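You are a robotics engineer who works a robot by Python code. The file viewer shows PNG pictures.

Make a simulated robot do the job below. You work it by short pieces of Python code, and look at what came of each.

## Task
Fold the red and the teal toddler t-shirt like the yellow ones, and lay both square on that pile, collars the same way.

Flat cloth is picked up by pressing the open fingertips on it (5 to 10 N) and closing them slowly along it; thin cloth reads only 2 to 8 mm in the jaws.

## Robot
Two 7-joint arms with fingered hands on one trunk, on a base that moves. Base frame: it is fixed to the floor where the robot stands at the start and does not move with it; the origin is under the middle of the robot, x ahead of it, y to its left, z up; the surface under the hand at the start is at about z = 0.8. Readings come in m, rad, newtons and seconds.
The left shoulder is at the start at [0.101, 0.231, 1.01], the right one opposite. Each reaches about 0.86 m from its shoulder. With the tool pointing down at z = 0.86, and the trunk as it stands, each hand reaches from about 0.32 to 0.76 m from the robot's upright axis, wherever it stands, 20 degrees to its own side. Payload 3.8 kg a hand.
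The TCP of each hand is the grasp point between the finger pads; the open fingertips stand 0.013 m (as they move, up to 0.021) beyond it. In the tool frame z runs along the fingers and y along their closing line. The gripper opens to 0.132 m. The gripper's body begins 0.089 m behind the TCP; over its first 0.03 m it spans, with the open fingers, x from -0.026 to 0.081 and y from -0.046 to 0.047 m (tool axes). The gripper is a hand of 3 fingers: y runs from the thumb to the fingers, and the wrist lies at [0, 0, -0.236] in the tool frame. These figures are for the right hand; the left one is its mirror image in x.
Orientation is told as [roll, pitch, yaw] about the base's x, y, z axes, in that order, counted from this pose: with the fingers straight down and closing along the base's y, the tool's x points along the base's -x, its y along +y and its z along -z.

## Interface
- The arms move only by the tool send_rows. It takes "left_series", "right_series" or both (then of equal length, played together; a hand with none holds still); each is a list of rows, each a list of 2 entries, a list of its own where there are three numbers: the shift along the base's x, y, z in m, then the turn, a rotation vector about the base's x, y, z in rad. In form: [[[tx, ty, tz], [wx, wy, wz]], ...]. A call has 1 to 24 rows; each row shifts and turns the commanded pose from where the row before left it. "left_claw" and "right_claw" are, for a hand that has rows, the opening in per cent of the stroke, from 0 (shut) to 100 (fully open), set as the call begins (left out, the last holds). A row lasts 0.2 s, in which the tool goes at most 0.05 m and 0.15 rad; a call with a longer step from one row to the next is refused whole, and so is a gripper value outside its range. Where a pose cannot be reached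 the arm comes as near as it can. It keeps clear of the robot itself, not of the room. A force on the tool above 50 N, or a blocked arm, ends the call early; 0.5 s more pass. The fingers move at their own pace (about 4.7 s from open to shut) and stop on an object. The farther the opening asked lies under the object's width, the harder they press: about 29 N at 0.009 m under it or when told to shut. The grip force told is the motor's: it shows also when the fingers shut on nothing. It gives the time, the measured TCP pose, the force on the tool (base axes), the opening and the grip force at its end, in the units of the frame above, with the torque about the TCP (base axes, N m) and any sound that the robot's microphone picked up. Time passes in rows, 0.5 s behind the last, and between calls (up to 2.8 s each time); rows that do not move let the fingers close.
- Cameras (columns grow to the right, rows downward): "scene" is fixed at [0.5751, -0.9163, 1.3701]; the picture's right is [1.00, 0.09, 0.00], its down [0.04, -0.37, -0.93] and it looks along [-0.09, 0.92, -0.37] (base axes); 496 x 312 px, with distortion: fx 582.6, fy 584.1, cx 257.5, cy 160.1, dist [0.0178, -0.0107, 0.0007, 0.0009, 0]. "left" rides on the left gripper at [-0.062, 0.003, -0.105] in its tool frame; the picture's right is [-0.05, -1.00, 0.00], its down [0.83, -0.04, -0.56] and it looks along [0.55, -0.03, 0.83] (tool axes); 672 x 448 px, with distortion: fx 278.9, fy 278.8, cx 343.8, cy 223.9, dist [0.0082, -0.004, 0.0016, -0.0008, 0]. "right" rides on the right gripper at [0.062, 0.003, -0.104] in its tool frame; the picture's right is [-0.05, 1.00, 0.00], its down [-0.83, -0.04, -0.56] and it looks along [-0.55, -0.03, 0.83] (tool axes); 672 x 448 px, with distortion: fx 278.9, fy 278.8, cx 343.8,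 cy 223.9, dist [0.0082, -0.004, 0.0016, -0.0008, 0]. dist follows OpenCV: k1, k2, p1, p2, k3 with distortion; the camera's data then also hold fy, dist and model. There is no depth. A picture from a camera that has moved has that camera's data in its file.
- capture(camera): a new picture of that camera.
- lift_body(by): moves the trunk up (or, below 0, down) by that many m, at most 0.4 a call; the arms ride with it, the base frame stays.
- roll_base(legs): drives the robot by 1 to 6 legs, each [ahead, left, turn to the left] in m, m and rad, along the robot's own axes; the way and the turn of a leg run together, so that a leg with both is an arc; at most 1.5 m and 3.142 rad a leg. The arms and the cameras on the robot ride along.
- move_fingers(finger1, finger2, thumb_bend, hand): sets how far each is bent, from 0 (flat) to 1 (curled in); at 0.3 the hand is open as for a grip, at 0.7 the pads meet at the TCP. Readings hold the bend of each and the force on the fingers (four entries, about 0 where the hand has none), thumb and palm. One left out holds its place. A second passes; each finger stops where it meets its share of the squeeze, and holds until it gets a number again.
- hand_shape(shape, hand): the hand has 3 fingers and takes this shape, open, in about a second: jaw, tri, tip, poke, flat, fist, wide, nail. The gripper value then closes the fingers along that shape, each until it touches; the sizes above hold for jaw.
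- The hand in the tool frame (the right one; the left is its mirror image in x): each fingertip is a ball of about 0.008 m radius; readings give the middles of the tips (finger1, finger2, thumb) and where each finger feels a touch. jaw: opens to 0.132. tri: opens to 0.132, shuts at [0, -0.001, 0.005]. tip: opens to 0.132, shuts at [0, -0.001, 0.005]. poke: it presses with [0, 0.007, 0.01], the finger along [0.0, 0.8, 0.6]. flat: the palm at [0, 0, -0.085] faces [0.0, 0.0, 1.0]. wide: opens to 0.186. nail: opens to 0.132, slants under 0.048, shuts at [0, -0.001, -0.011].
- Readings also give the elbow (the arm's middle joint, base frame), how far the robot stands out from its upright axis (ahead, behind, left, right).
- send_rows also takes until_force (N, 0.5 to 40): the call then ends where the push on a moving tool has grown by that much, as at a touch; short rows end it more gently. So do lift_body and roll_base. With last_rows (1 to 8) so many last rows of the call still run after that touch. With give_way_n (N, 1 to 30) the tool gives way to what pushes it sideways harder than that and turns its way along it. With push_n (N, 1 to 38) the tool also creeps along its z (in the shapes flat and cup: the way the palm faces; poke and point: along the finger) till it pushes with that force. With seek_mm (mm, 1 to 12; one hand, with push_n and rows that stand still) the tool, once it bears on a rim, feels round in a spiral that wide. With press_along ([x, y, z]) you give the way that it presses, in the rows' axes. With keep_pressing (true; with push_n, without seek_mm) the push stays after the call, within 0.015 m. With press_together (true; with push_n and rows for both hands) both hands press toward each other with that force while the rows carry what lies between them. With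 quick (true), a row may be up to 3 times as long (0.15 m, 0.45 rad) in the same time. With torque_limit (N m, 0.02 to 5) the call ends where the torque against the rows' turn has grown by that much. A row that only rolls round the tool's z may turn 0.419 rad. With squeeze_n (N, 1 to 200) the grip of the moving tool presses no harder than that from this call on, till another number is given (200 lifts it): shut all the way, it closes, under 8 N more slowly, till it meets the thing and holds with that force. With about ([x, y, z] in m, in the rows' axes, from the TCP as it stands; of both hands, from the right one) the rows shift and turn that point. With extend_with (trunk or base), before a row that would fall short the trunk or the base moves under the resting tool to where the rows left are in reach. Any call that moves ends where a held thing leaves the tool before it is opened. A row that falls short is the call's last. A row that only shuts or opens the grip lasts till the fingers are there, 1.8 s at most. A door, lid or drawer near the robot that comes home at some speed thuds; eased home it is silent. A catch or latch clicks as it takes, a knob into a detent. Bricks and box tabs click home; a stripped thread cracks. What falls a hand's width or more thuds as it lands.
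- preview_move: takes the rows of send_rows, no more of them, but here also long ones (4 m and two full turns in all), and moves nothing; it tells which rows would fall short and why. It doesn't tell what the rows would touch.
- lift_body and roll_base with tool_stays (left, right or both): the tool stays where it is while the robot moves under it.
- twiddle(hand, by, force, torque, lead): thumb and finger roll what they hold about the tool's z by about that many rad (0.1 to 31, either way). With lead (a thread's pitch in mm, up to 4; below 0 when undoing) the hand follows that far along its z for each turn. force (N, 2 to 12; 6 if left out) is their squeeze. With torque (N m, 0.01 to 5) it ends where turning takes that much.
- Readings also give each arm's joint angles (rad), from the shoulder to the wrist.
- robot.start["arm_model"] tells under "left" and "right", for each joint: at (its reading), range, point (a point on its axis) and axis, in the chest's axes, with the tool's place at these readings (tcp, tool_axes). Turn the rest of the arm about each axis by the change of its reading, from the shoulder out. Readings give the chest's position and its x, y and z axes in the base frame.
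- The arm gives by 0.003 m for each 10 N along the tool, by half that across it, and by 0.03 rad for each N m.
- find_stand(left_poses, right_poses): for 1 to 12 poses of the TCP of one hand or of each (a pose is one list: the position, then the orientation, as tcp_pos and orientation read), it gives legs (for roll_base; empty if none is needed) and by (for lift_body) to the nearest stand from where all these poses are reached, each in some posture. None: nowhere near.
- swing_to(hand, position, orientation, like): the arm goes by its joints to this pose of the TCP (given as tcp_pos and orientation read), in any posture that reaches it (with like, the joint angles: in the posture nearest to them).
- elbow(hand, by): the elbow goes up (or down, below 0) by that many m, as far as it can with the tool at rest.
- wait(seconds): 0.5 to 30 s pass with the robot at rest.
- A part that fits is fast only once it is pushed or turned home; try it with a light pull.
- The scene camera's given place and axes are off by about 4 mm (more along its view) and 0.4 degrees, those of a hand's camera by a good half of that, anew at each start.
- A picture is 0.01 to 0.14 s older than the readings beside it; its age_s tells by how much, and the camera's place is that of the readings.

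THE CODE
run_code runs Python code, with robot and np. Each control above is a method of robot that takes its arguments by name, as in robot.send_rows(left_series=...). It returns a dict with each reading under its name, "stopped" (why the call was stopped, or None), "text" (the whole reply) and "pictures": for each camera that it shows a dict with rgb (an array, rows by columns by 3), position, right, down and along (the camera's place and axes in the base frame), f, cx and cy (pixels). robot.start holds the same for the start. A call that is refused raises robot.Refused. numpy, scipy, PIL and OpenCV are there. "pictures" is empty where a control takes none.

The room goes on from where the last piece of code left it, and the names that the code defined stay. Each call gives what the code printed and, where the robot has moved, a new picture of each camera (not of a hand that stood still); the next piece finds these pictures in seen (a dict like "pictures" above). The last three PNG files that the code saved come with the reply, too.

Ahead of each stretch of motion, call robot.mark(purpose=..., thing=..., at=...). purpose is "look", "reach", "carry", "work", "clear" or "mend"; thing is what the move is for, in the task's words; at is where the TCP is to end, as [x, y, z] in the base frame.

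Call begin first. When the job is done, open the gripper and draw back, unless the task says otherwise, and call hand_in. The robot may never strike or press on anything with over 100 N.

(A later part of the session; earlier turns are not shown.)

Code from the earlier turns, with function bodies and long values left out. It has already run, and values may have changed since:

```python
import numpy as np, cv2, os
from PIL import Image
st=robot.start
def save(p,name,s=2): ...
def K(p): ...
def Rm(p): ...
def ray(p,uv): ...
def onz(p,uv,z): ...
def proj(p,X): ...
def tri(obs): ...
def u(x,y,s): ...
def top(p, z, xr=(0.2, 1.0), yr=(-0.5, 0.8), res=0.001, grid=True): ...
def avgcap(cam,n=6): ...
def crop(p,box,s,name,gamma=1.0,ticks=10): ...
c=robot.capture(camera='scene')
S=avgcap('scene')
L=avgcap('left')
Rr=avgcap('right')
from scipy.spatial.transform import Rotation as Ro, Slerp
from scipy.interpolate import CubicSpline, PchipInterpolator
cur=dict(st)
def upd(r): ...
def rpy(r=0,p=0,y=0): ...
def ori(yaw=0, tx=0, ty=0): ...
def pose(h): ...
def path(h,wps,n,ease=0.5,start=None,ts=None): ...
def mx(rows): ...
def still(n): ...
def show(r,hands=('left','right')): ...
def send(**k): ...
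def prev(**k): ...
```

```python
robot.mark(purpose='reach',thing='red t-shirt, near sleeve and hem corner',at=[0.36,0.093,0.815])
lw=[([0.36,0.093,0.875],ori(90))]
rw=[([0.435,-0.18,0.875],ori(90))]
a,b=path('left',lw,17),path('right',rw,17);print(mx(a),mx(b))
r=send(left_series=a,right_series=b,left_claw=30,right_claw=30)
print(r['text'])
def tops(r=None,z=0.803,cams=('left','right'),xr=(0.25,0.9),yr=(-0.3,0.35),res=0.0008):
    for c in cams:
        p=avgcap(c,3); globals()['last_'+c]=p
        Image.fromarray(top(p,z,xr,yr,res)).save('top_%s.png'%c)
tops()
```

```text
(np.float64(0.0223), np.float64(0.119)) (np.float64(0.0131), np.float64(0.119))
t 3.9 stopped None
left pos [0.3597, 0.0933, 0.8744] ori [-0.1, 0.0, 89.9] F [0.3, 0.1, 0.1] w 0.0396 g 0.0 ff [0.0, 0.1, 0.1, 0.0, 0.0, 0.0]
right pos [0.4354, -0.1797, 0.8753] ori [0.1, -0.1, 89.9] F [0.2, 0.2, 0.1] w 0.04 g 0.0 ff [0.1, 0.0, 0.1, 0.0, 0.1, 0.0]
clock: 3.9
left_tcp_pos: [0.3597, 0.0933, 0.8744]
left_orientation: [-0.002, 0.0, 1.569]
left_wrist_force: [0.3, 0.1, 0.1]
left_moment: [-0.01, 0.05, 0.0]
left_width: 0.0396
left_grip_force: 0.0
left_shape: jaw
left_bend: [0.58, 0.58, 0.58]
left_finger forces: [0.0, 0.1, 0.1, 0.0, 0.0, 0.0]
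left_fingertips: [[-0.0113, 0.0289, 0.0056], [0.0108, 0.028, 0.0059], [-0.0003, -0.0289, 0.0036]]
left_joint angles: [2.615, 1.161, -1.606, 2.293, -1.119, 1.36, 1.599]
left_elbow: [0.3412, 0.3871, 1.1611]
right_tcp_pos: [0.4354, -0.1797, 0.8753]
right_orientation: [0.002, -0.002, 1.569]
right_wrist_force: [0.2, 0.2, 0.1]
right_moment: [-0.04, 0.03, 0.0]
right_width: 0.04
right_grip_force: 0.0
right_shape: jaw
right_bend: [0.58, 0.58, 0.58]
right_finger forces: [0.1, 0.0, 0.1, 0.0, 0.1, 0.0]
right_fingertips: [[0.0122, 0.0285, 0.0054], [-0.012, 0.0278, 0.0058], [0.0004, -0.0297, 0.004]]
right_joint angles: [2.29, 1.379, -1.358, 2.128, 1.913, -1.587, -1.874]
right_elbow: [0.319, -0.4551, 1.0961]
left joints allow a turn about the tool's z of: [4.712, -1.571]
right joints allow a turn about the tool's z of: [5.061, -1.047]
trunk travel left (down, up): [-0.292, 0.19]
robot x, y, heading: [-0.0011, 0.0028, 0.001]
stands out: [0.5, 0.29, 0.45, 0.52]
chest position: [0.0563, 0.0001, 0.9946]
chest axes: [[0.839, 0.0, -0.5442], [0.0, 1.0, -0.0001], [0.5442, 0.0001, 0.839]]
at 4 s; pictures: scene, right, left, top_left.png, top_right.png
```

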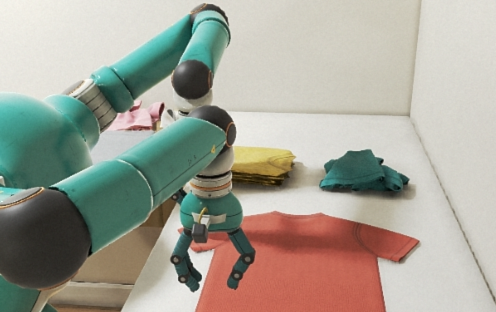

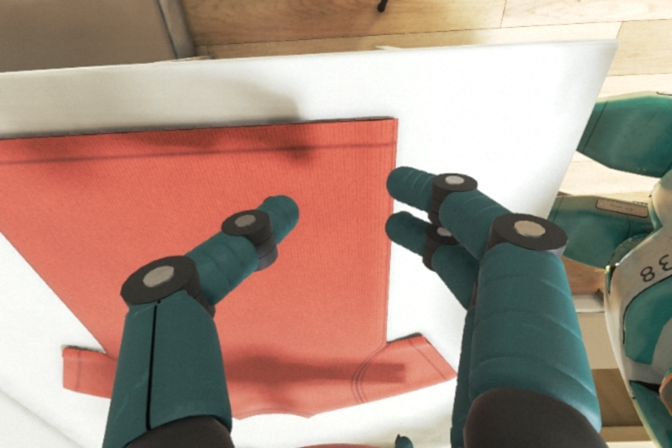

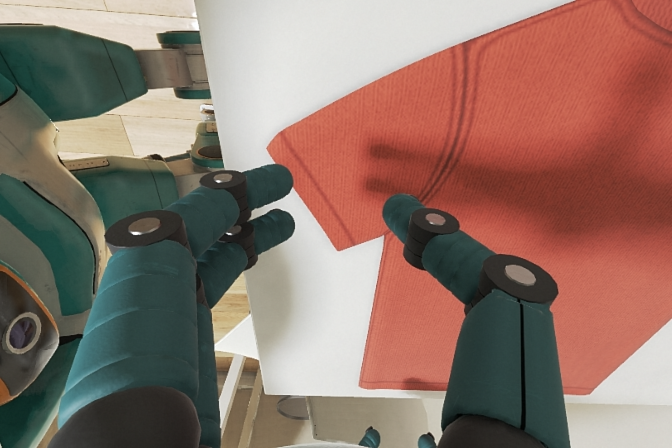

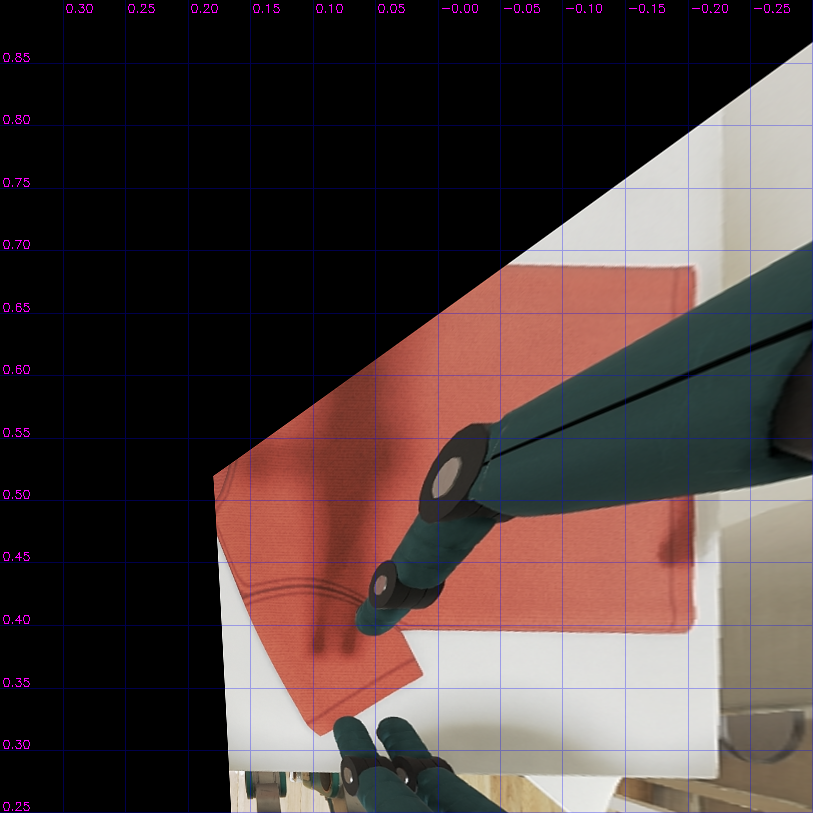

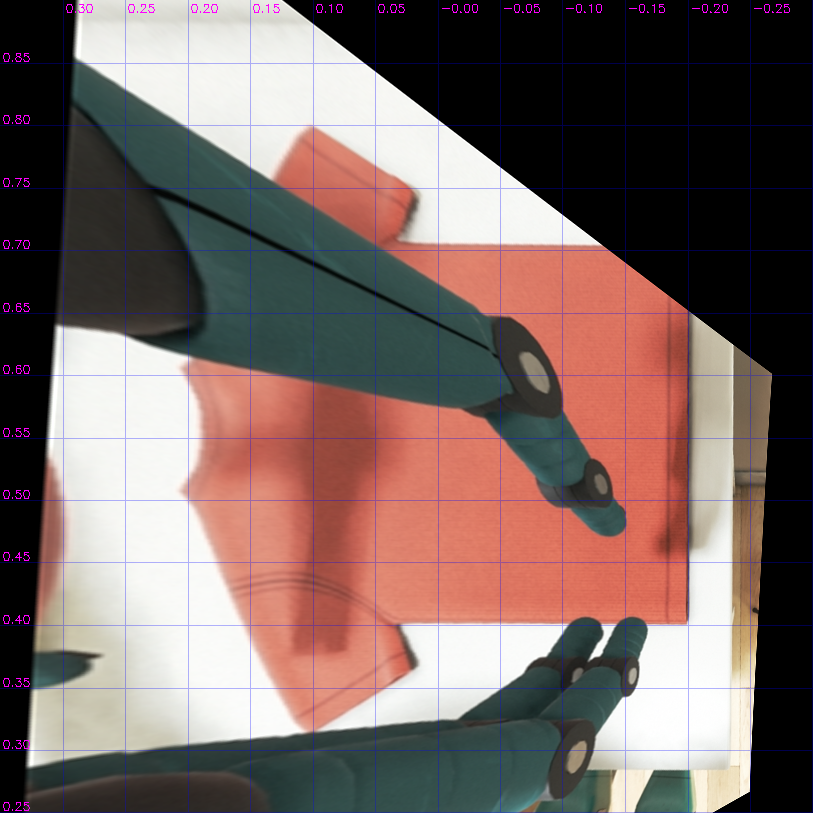

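```python
a=path('left',[([0.358,0.088,0.826],ori(90))],4);b=path('right',[([0.436,-0.177,0.826],ori(90))],4)
r=send(left_series=a,right_series=b)
r=send(left_series=still(6),right_series=still(6),push_n=6)
print(r['text'])
```

```text
t 5.2 stopped None
left pos [0.3586, 0.0876, 0.8266] ori [0.0, 0.1, 89.9] F [0.2, 0.2, 0.4] w 0.0396 g 0.1 ff [0.0, 0.0, 0.0, 0.0, 0.1, 0.0]
right pos [0.4353, -0.1777, 0.826] ori [0.1, 0.0, 90.3] F [0.1, -0.1, 0.1] w 0.04 g 0.1 ff [0.0, 0.0, 0.1, 0.1, 0.0, 0.0]
t 6.7 stopped None
left pos [0.3583, 0.0875, 0.8155] ori [0.0, 0.1, 89.9] F [0.4, 0.4, 3.4] w 0.04 g 0.0 ff [0.0, 0.0, 0.1, 0.0, 0.1, 0.1]
right pos [0.4359, -0.1771, 0.8168] ori [-0.1, 0.0, 90.2] F [0.1, -1.0, 6.2] w 0.04 g 0.1 ff [0.1, 0.0, 0.2, 0.0, 0.0, 0.0]
clock: 6.7
left_tcp_pos: [0.3583, 0.0875, 0.8155]
left_orientation: [0.0, 0.002, 1.569]
left_wrist_force: [0.4, 0.4, 3.4]
left_mean force: [0.29, 0.02, 0.42]
left_moment: [-0.02, 0.13, -0.02]
left_width: 0.04
left_grip_force: 0.0
left_shape: jaw
left_bend: [0.58, 0.58, 0.58]
left_finger forces: [0.0, 0.0, 0.1, 0.0, 0.1, 0.1]
left_fingertips: [[-0.0124, 0.0284, 0.005], [0.0113, 0.0278, 0.0057], [-0.0003, -0.0289, 0.0036]]
left_joint angles: [2.501, 1.1, -1.669, 2.339, -1.292, 1.262, 1.682]
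left_elbow: [0.3629, 0.3751, 1.1339]
right_tcp_pos: [0.4359, -0.1771, 0.8168]
right_orientation: [-0.002, 0.0, 1.574]
right_wrist_force: [0.1, -1.0, 6.2]
right_mean force: [0.23, -0.29, 1.69]
right_moment: [-0.04, -0.01, 0.01]
right_width: 0.04
right_grip_force: 0.1
right_shape: jaw
right_bend: [0.58, 0.58, 0.58]
right_finger forces: [0.1, 0.0, 0.2, 0.0, 0.0, 0.0]
right_fingertips: [[0.0122, 0.0285, 0.0054], [-0.012, 0.0278, 0.0058], [0.0004, -0.0297, 0.004]]
right_joint angles: [2.196, 1.356, -1.429, 2.176, 1.784, -1.471, -1.85]
right_elbow: [0.328, -0.455, 1.076]
left joints allow a turn about the tool's z of: [4.712, -1.396]
right joints allow a turn about the tool's z of: [4.887, -1.047]
trunk travel left (down, up): [-0.292, 0.19]
robot x, y, heading: [-0.0012, 0.0028, 0.001]
stands out: [0.5, 0.29, 0.44, 0.52]
chest position: [0.0559, 0.0, 0.9946]
chest axes: [[0.8392, 0.0, -0.5439], [0.0, 1.0, 0.0], [0.5439, 0.0, 0.8392]]
at 7 s; pictures: scene, right, left
```

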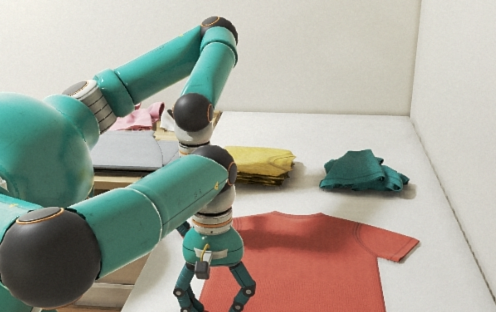

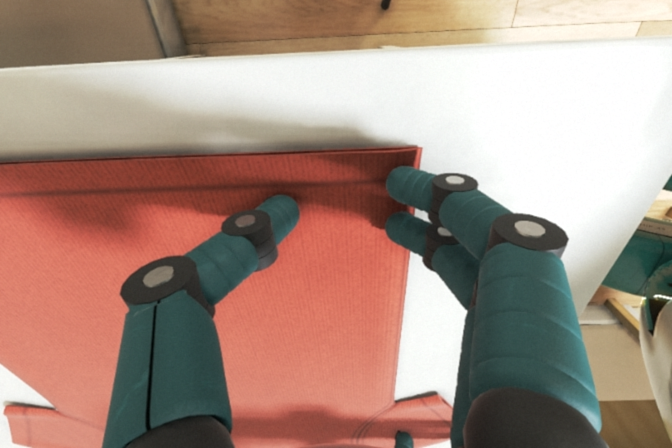

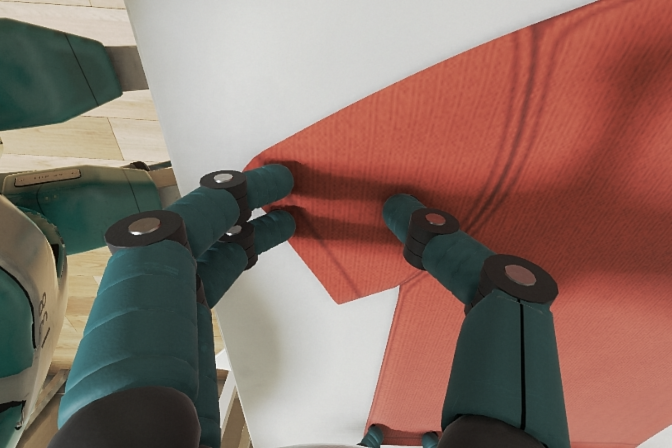

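```python
robot.mark(purpose='work',thing='red t-shirt, pinch the near side',at=[0.376,0.088,0.815])
rows=[[[0.0026,0,0],[0,0,0]] for i in range(7)]+still(3)
r=send(left_series=rows,right_series=rows,push_n=7,left_claw=0,right_claw=0)
print(r['left_fingertips'],r['right_fingertips'])
```

```text
t 9.2 stopped None
left pos [0.3761, 0.0871, 0.8153] ori [-0.1, 0.2, 89.8] F [0.0, 0.3, 7.6] w 0.0 g 28.8 ff [0.1, 0.1, 0.0, 0.1, 0.0, 0.0]
right pos [0.4532, -0.1767, 0.8176] ori [0.0, -0.1, 90.3] F [-0.1, 0.7, 5.2] w 0.0 g 28.9 ff [0.1, 0.0, 0.0, 0.0, 0.0, 0.1]
[[-0.012, 0.003, 0.006], [0.0127, 0.0042, 0.0051], [-0.0003, -0.0091, 0.0045]] [[0.0113, 0.0061, 0.0059], [-0.012, 0.0074, 0.0064], [-0.0002, -0.0097, 0.0037]]
at 9 s; pictures: scene, right, left
```

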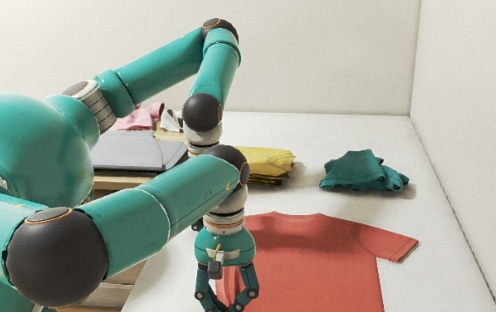

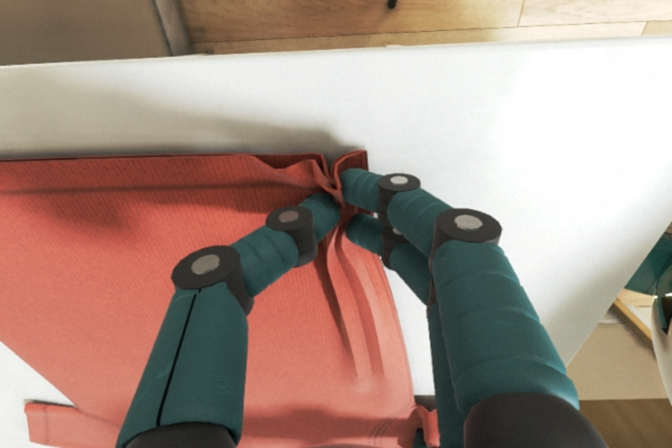

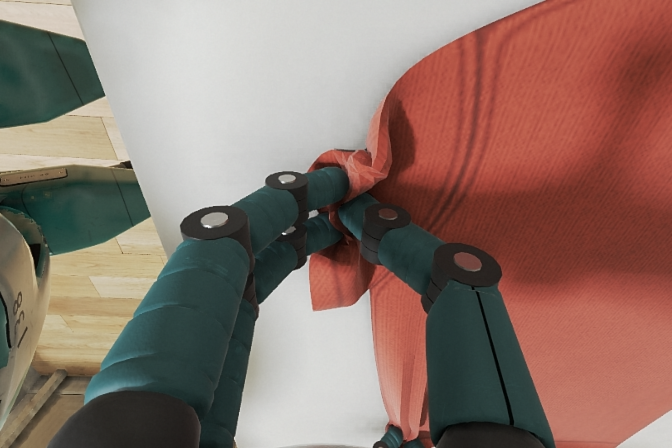

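```python
robot.mark(purpose='work',thing='red t-shirt, fold the near side in',at=[0.565,0.088,0.83])
ts=[0.25,0.5,0.75,1]
a=path('left',[([0.405,0.088,0.868],ori(90)),([0.472,0.088,0.897],None),([0.537,0.088,0.87],None),([0.566,0.088,0.831],None)],14,ts=ts)
b=path('right',[([0.456,-0.177,0.834],ori(90)),([0.472,-0.177,0.845],None),([0.488,-0.177,0.84],None),([0.496,-0.177,0.83],None)],14,ts=ts)
print(mx(a),mx(b))
r=send(left_series=a,right_series=b)
tops()
```

```text
(np.float64(0.0283), np.float64(0.002)) (np.float64(0.0079), np.float64(0.002))
t 12.8 stopped None
left pos [0.567, 0.088, 0.8285] ori [0.0, -0.3, 90.3] F [-0.1, -0.9, 0.5] w 0.0 g 29.2 ff [0.1, 0.0, 0.0, 0.0, 0.1, 0.0]
right pos [0.4967, -0.1774, 0.8276] ori [0.1, -0.1, 89.8] F [0.0, 0.7, 0.3] w 0.0 g 29.2 ff [0.0, 0.1, 0.0, 0.0, 0.1, 0.0]
at 13 s; pictures: scene, right, left, top_left.png, top_right.png
```

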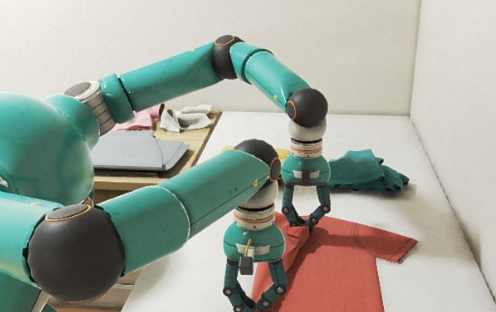

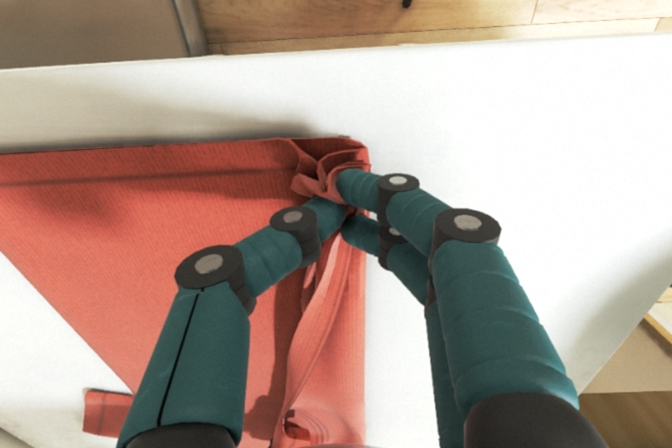

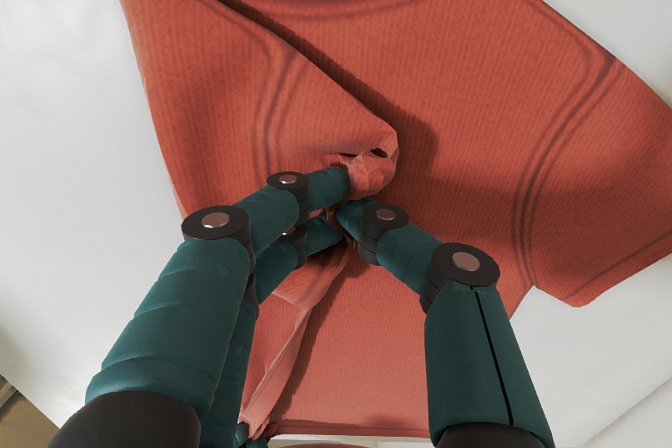

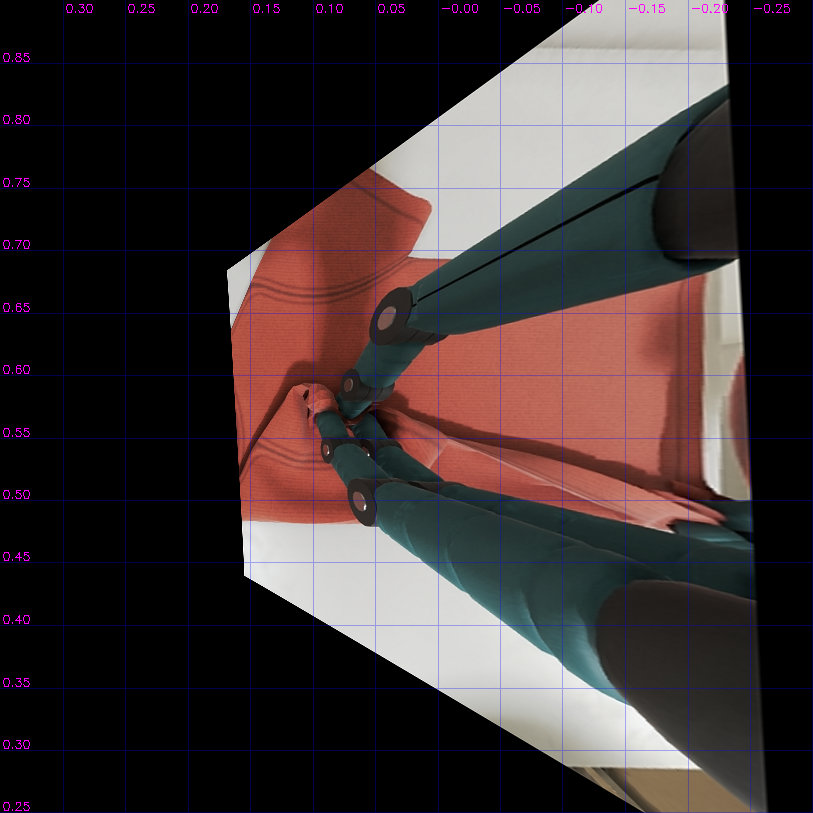

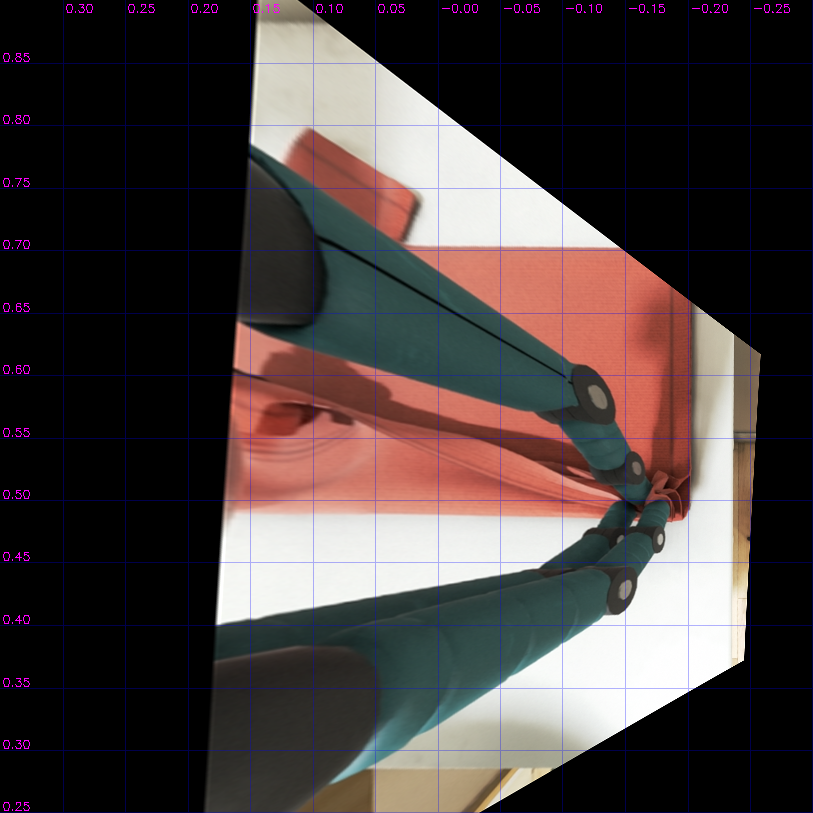

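```python
crop(last_right,(220,110,440,448),3,'a.png',0.9)
crop(last_left,(150,80,450,448),3,'b.png',0.9)
S=avgcap('scene');crop(S,(200,180,440,312),5,'c.png',0.9)
```

```text
at 13 s; pictures: a.png, b.png, c.png
```

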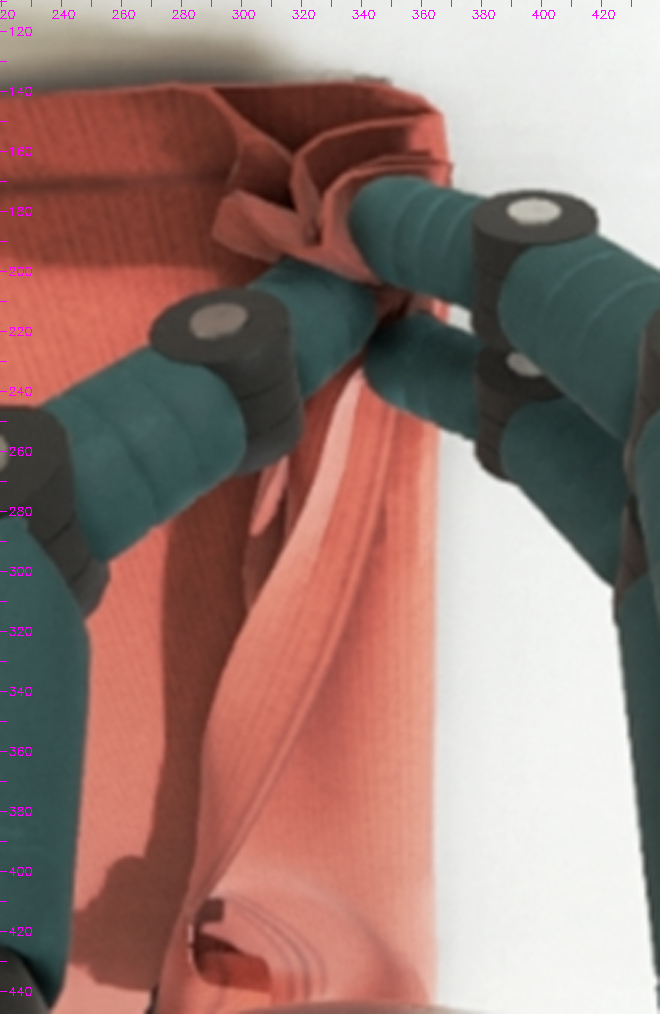

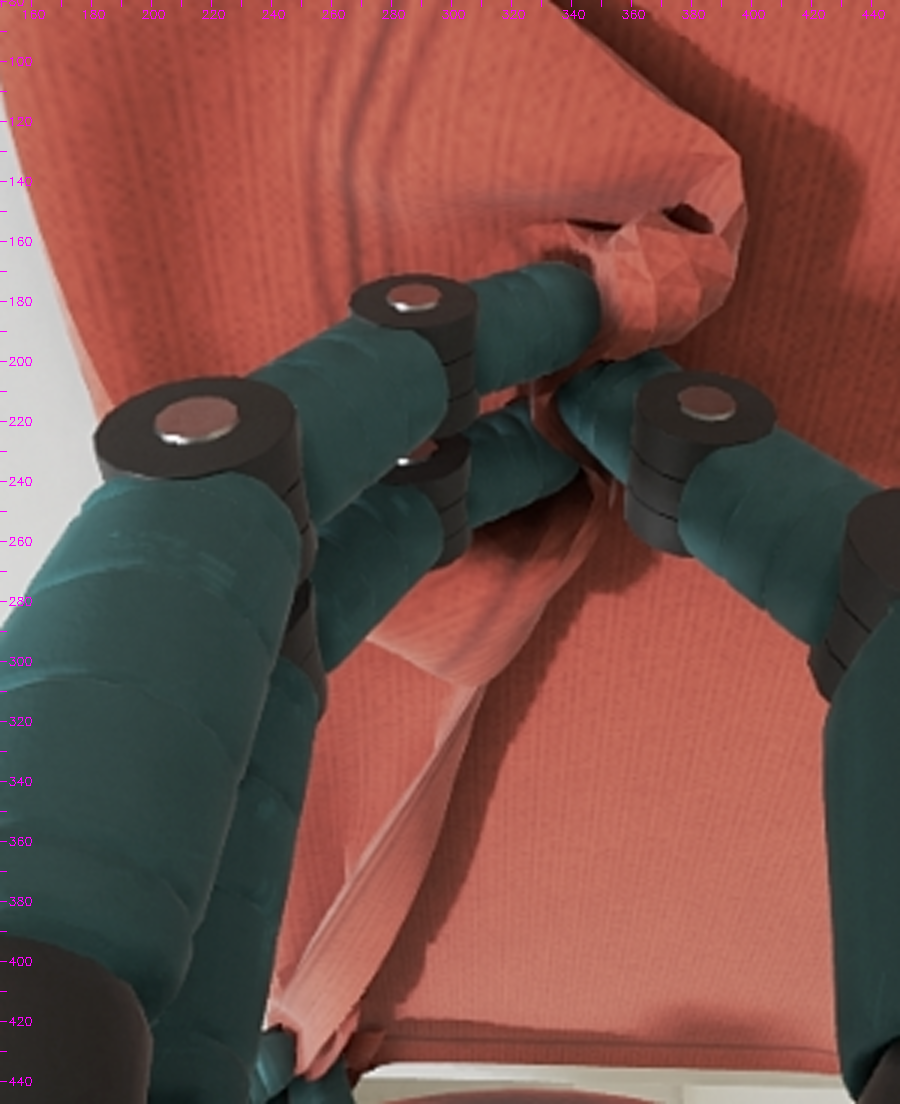

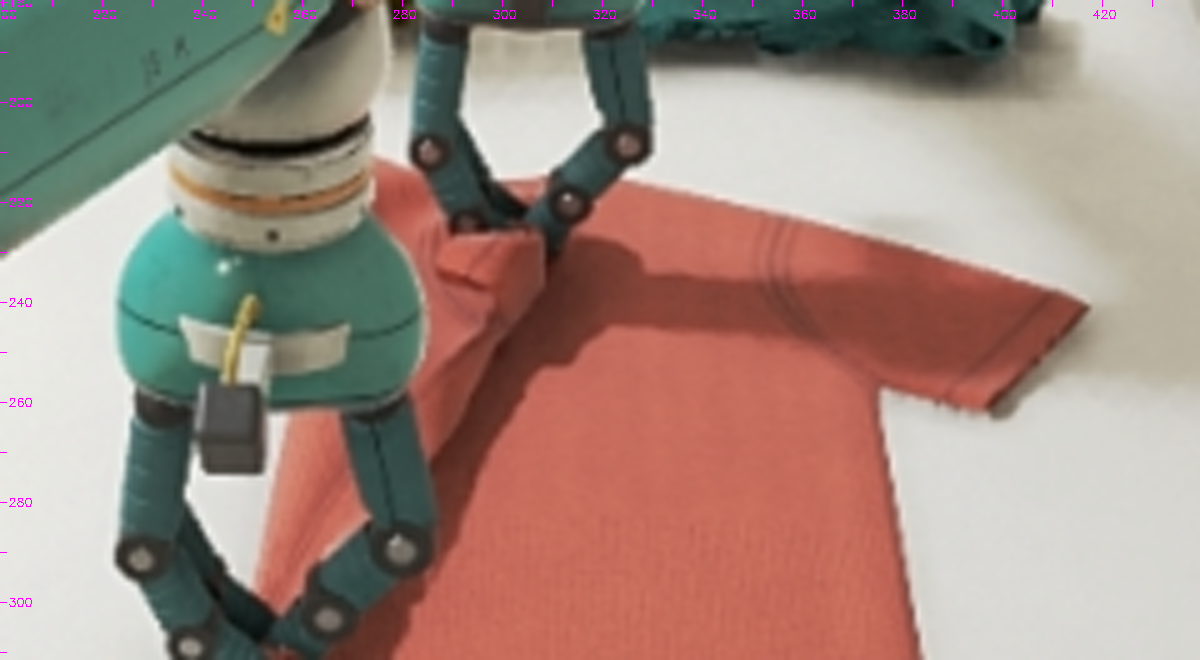

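```python
a=path('left',[([0.549,0.088,0.827],ori(90))],3);b=path('right',[([0.485,-0.177,0.827],ori(90))],3)
r=send(left_series=a,right_series=b)
robot.mark(purpose='clear',thing='red t-shirt, near side',at=[0.567,0.088,0.827])
rows=[[[0.003,0,0],[0,0,0]] for i in range(6)]
r=send(left_series=rows,right_series=rows,left_claw=28,right_claw=28)
tops()
```

```text
t 14.0 stopped None
left pos [0.5484, 0.0883, 0.827] ori [0.4, -0.2, 89.8] F [0.2, -0.7, 0.5] w 0.0 g 29.4 ff [0.1, 0.1, 0.1, 0.0, 0.1, 0.1]
right pos [0.4846, -0.1774, 0.8269] ori [0.0, 0.4, 89.9] F [0.4, 0.7, 0.2] w 0.0 g 29.2 ff [0.0, 0.0, 0.0, 0.1, 0.1, 0.0]
t 15.7 stopped None
left pos [0.567, 0.0888, 0.827] ori [0.2, -0.2, 90.0] F [0.1, 0.1, 0.2] w 0.0385 g 0.1 ff [0.0, 0.1, 0.0, 0.0, 0.0, 0.1]
right pos [0.503, -0.1772, 0.827] ori [0.1, 0.4, 89.9] F [0.1, 0.2, -0.1] w 0.0371 g 0.0 ff [0.0, 0.0, 0.0, 0.0, 0.1, 0.0]
at 16 s; pictures: scene, right, left, top_left.png, top_right.png
```

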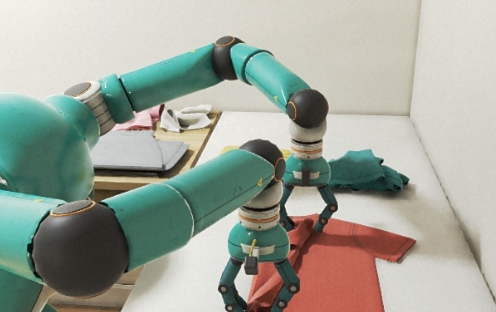

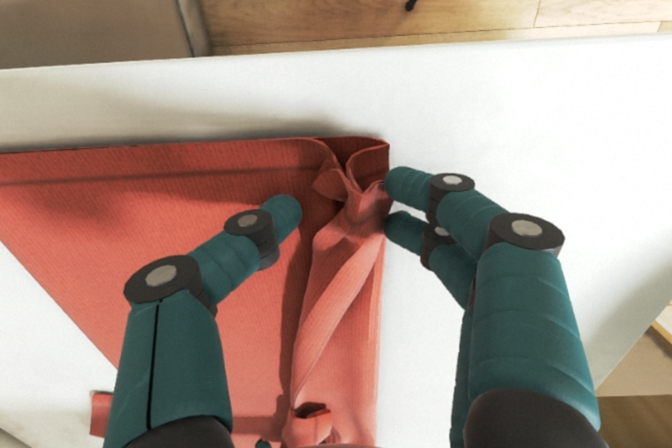

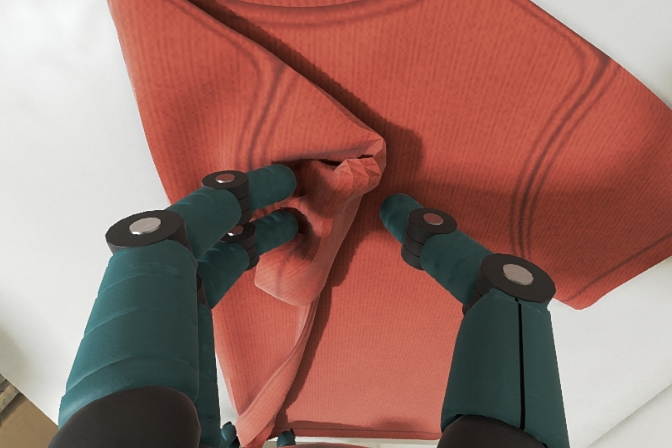

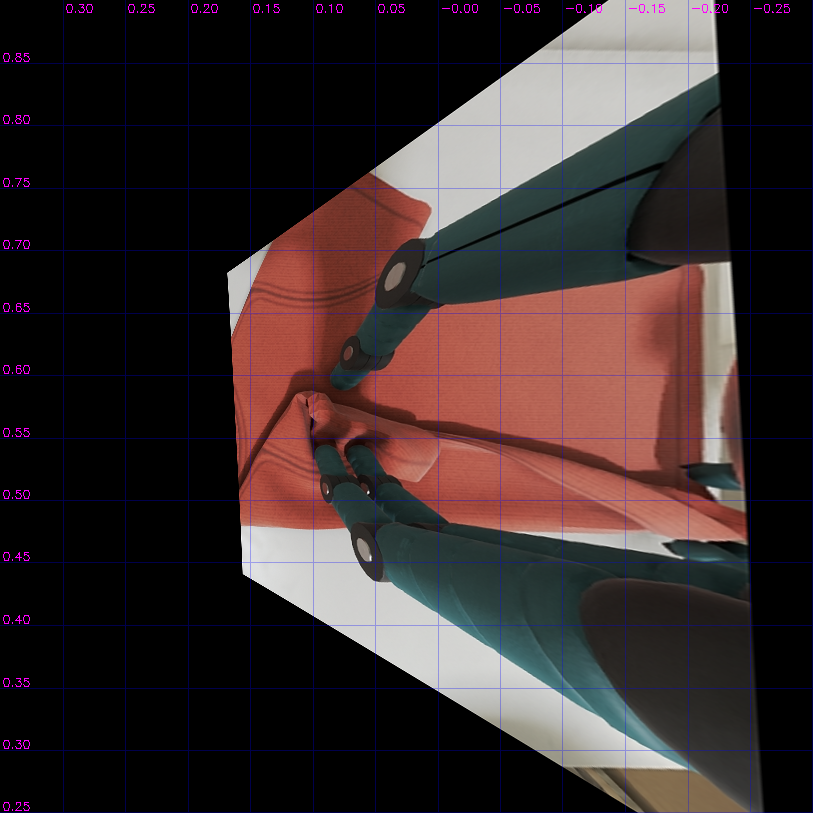

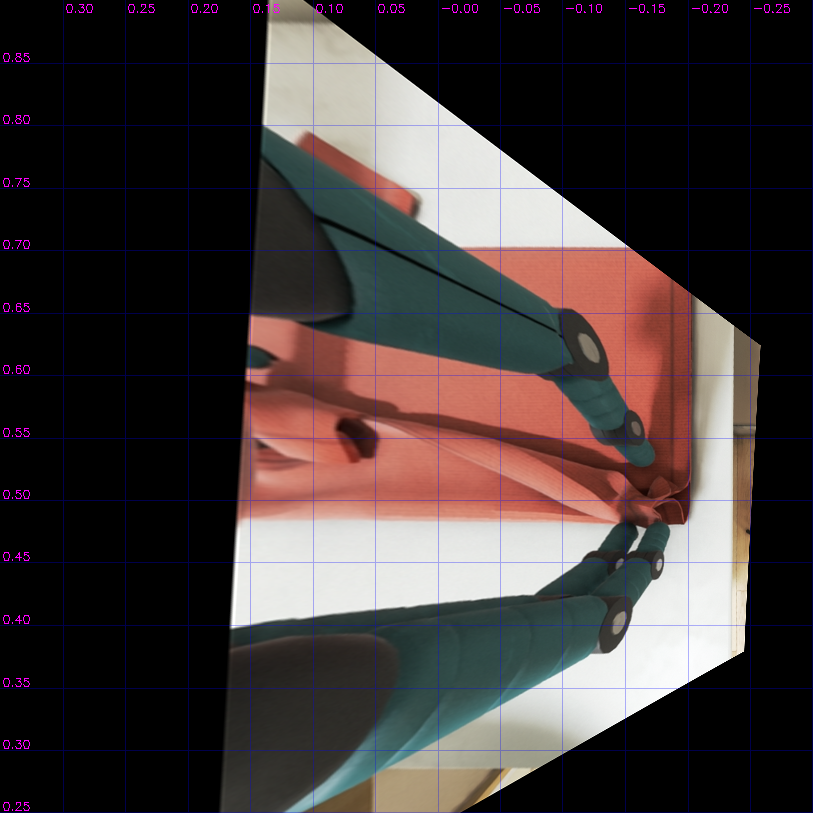

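```python
robot.mark(purpose='work',thing='red t-shirt, smooth the near flap',at=[0.607,0.088,0.826])
a=path('left',[([0.607,0.088,0.826],ori(90))],7,ease=0.2);b=path('right',[([0.543,-0.177,0.827],ori(90))],7,ease=0.2)
r=send(left_series=a,right_series=b)
tops()
```

```text
t 17.7 stopped None
left pos [0.6068, 0.0885, 0.8261] ori [0.3, 0.3, 89.9] F [0.1, 0.0, 0.1] w 0.0385 g 0.1 ff [0.2, 0.0, 0.0, 0.0, 0.0, 0.0]
right pos [0.5428, -0.1773, 0.8267] ori [-0.3, -0.2, 89.9] F [-0.1, 0.0, 0.3] w 0.0374 g 0.0 ff [0.1, 0.1, 0.0, 0.0, 0.0, 0.0]
at 18 s; pictures: scene, right, left, top_left.png, top_right.png
```

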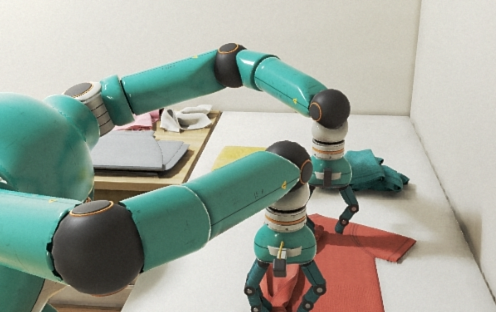

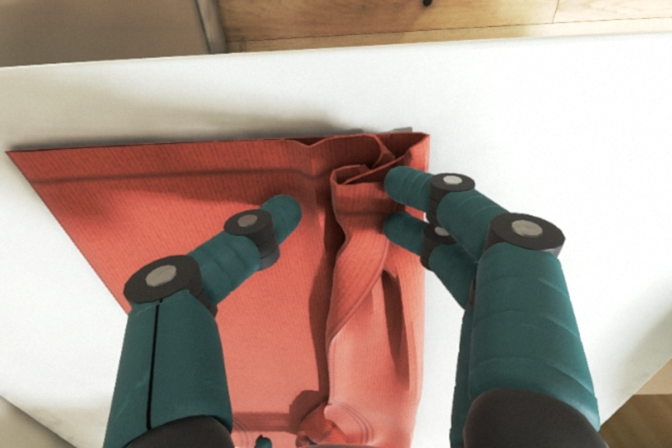

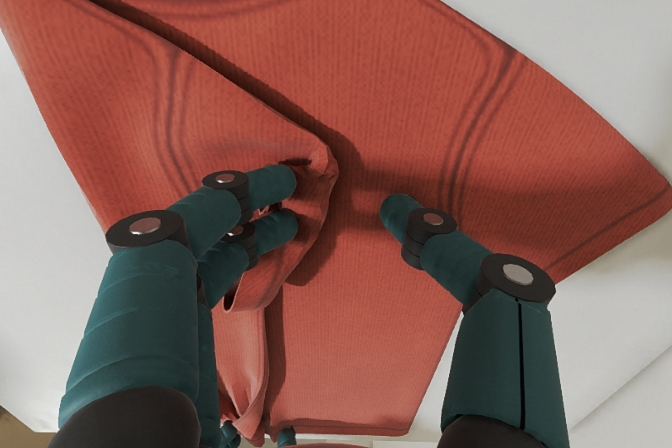

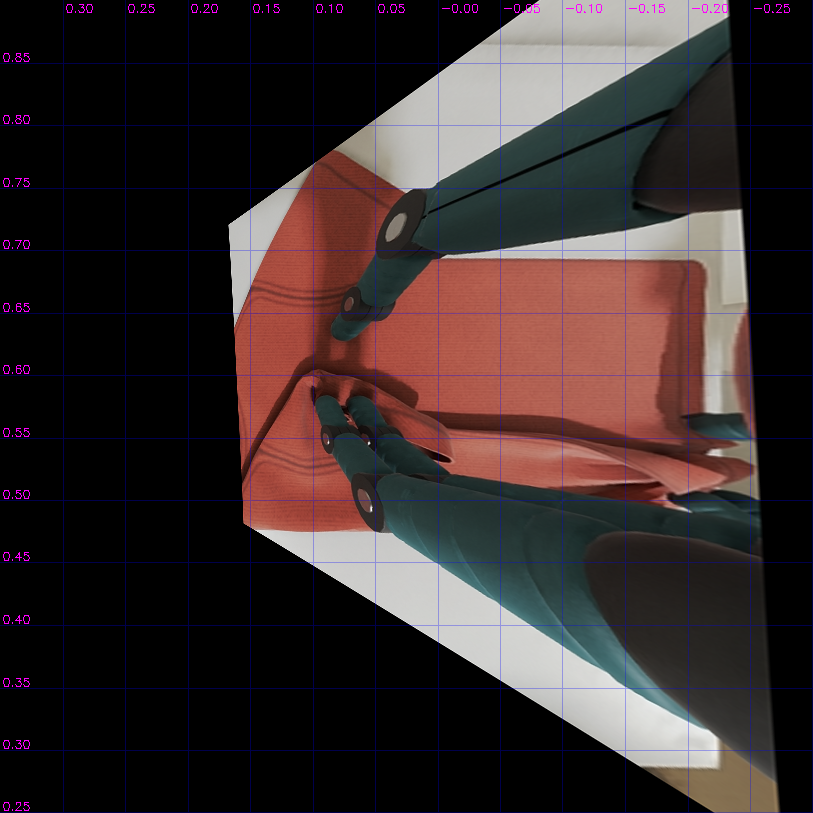

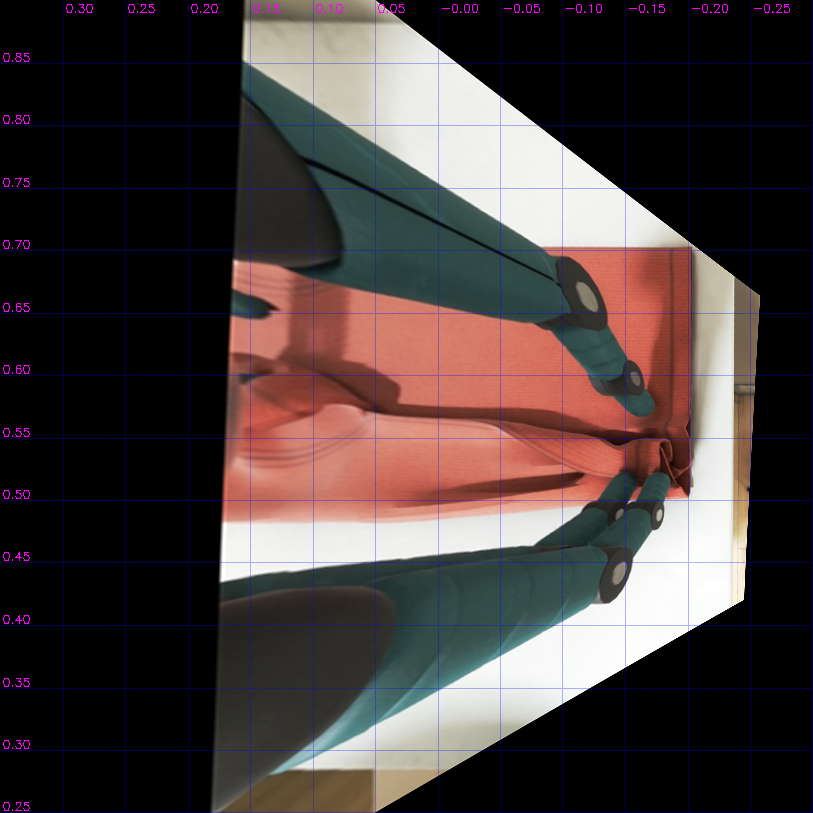

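```python
R_=avgcap('right',6);L_=avgcap('left',6)
crop(R_,(270,115,450,330),5,'a.png',0.8)
crop(L_,(190,110,370,448),3,'b.png',0.9)
S=avgcap('scene');crop(S,(220,200,400,312),6,'c.png',0.9)
```

```text
at 19 s; pictures: a.png, b.png, c.png
```

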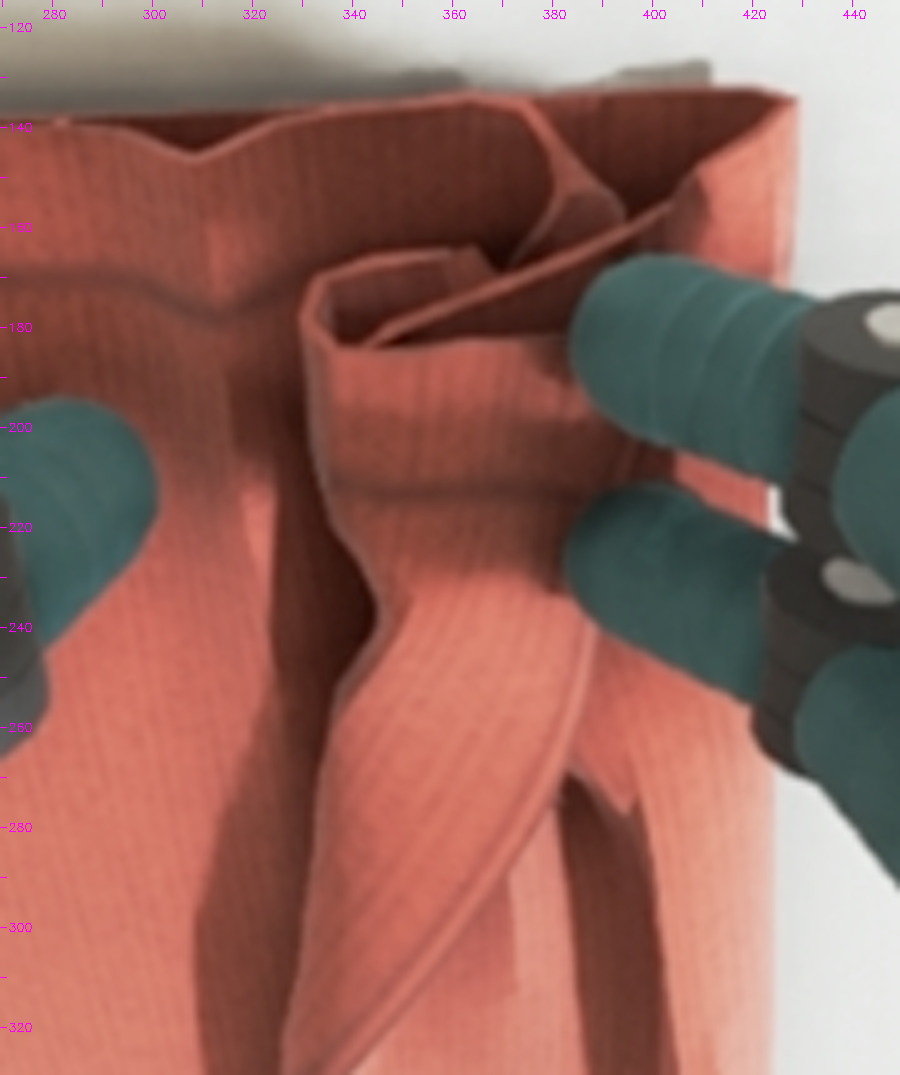

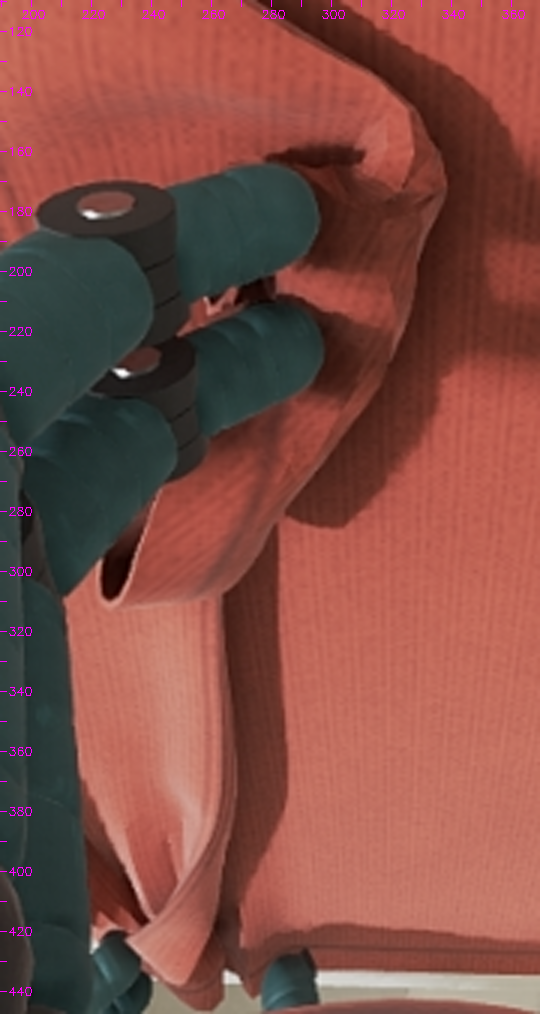

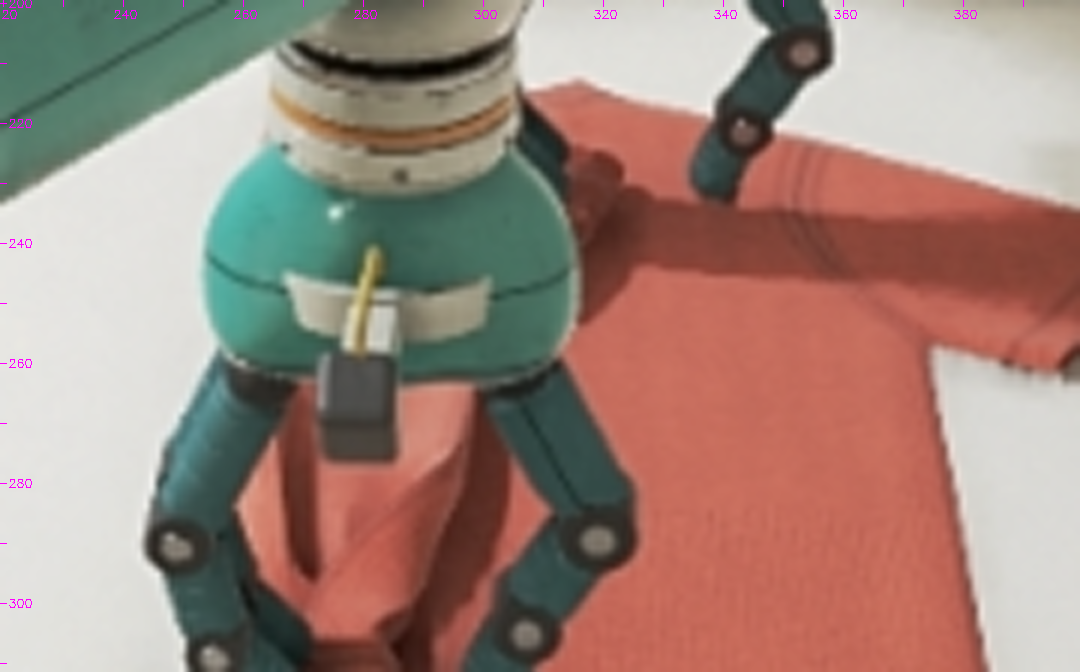

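```python
robot.mark(purpose='work',thing='red t-shirt, smooth the near flap',at=[0.665,0.084,0.827])
a=path('left',[([0.665,0.084,0.827],ori(90))],10,ease=0.2);b=path('right',[([0.575,-0.172,0.829],ori(90)),([0.615,-0.172,0.829],ori(90))],10,ease=0.2)
r=send(left_series=a,right_series=b)
tops()
```

```text
t 21.2 stopped None
left pos [0.6648, 0.0832, 0.8272] ori [-0.2, -0.2, 90.0] F [0.3, -0.1, 0.1] w 0.0385 g 0.0 ff [0.1, 0.0, 0.0, 0.1, 0.0, 0.1]
right pos [0.6148, -0.1723, 0.829] ori [-0.2, -0.1, 90.0] F [-0.1, 0.0, 0.1] w 0.0374 g 0.0 ff [0.1, 0.0, 0.0, 0.0, 0.1, 0.1]
at 21 s; pictures: scene, right, left, top_left.png, top_right.png
```

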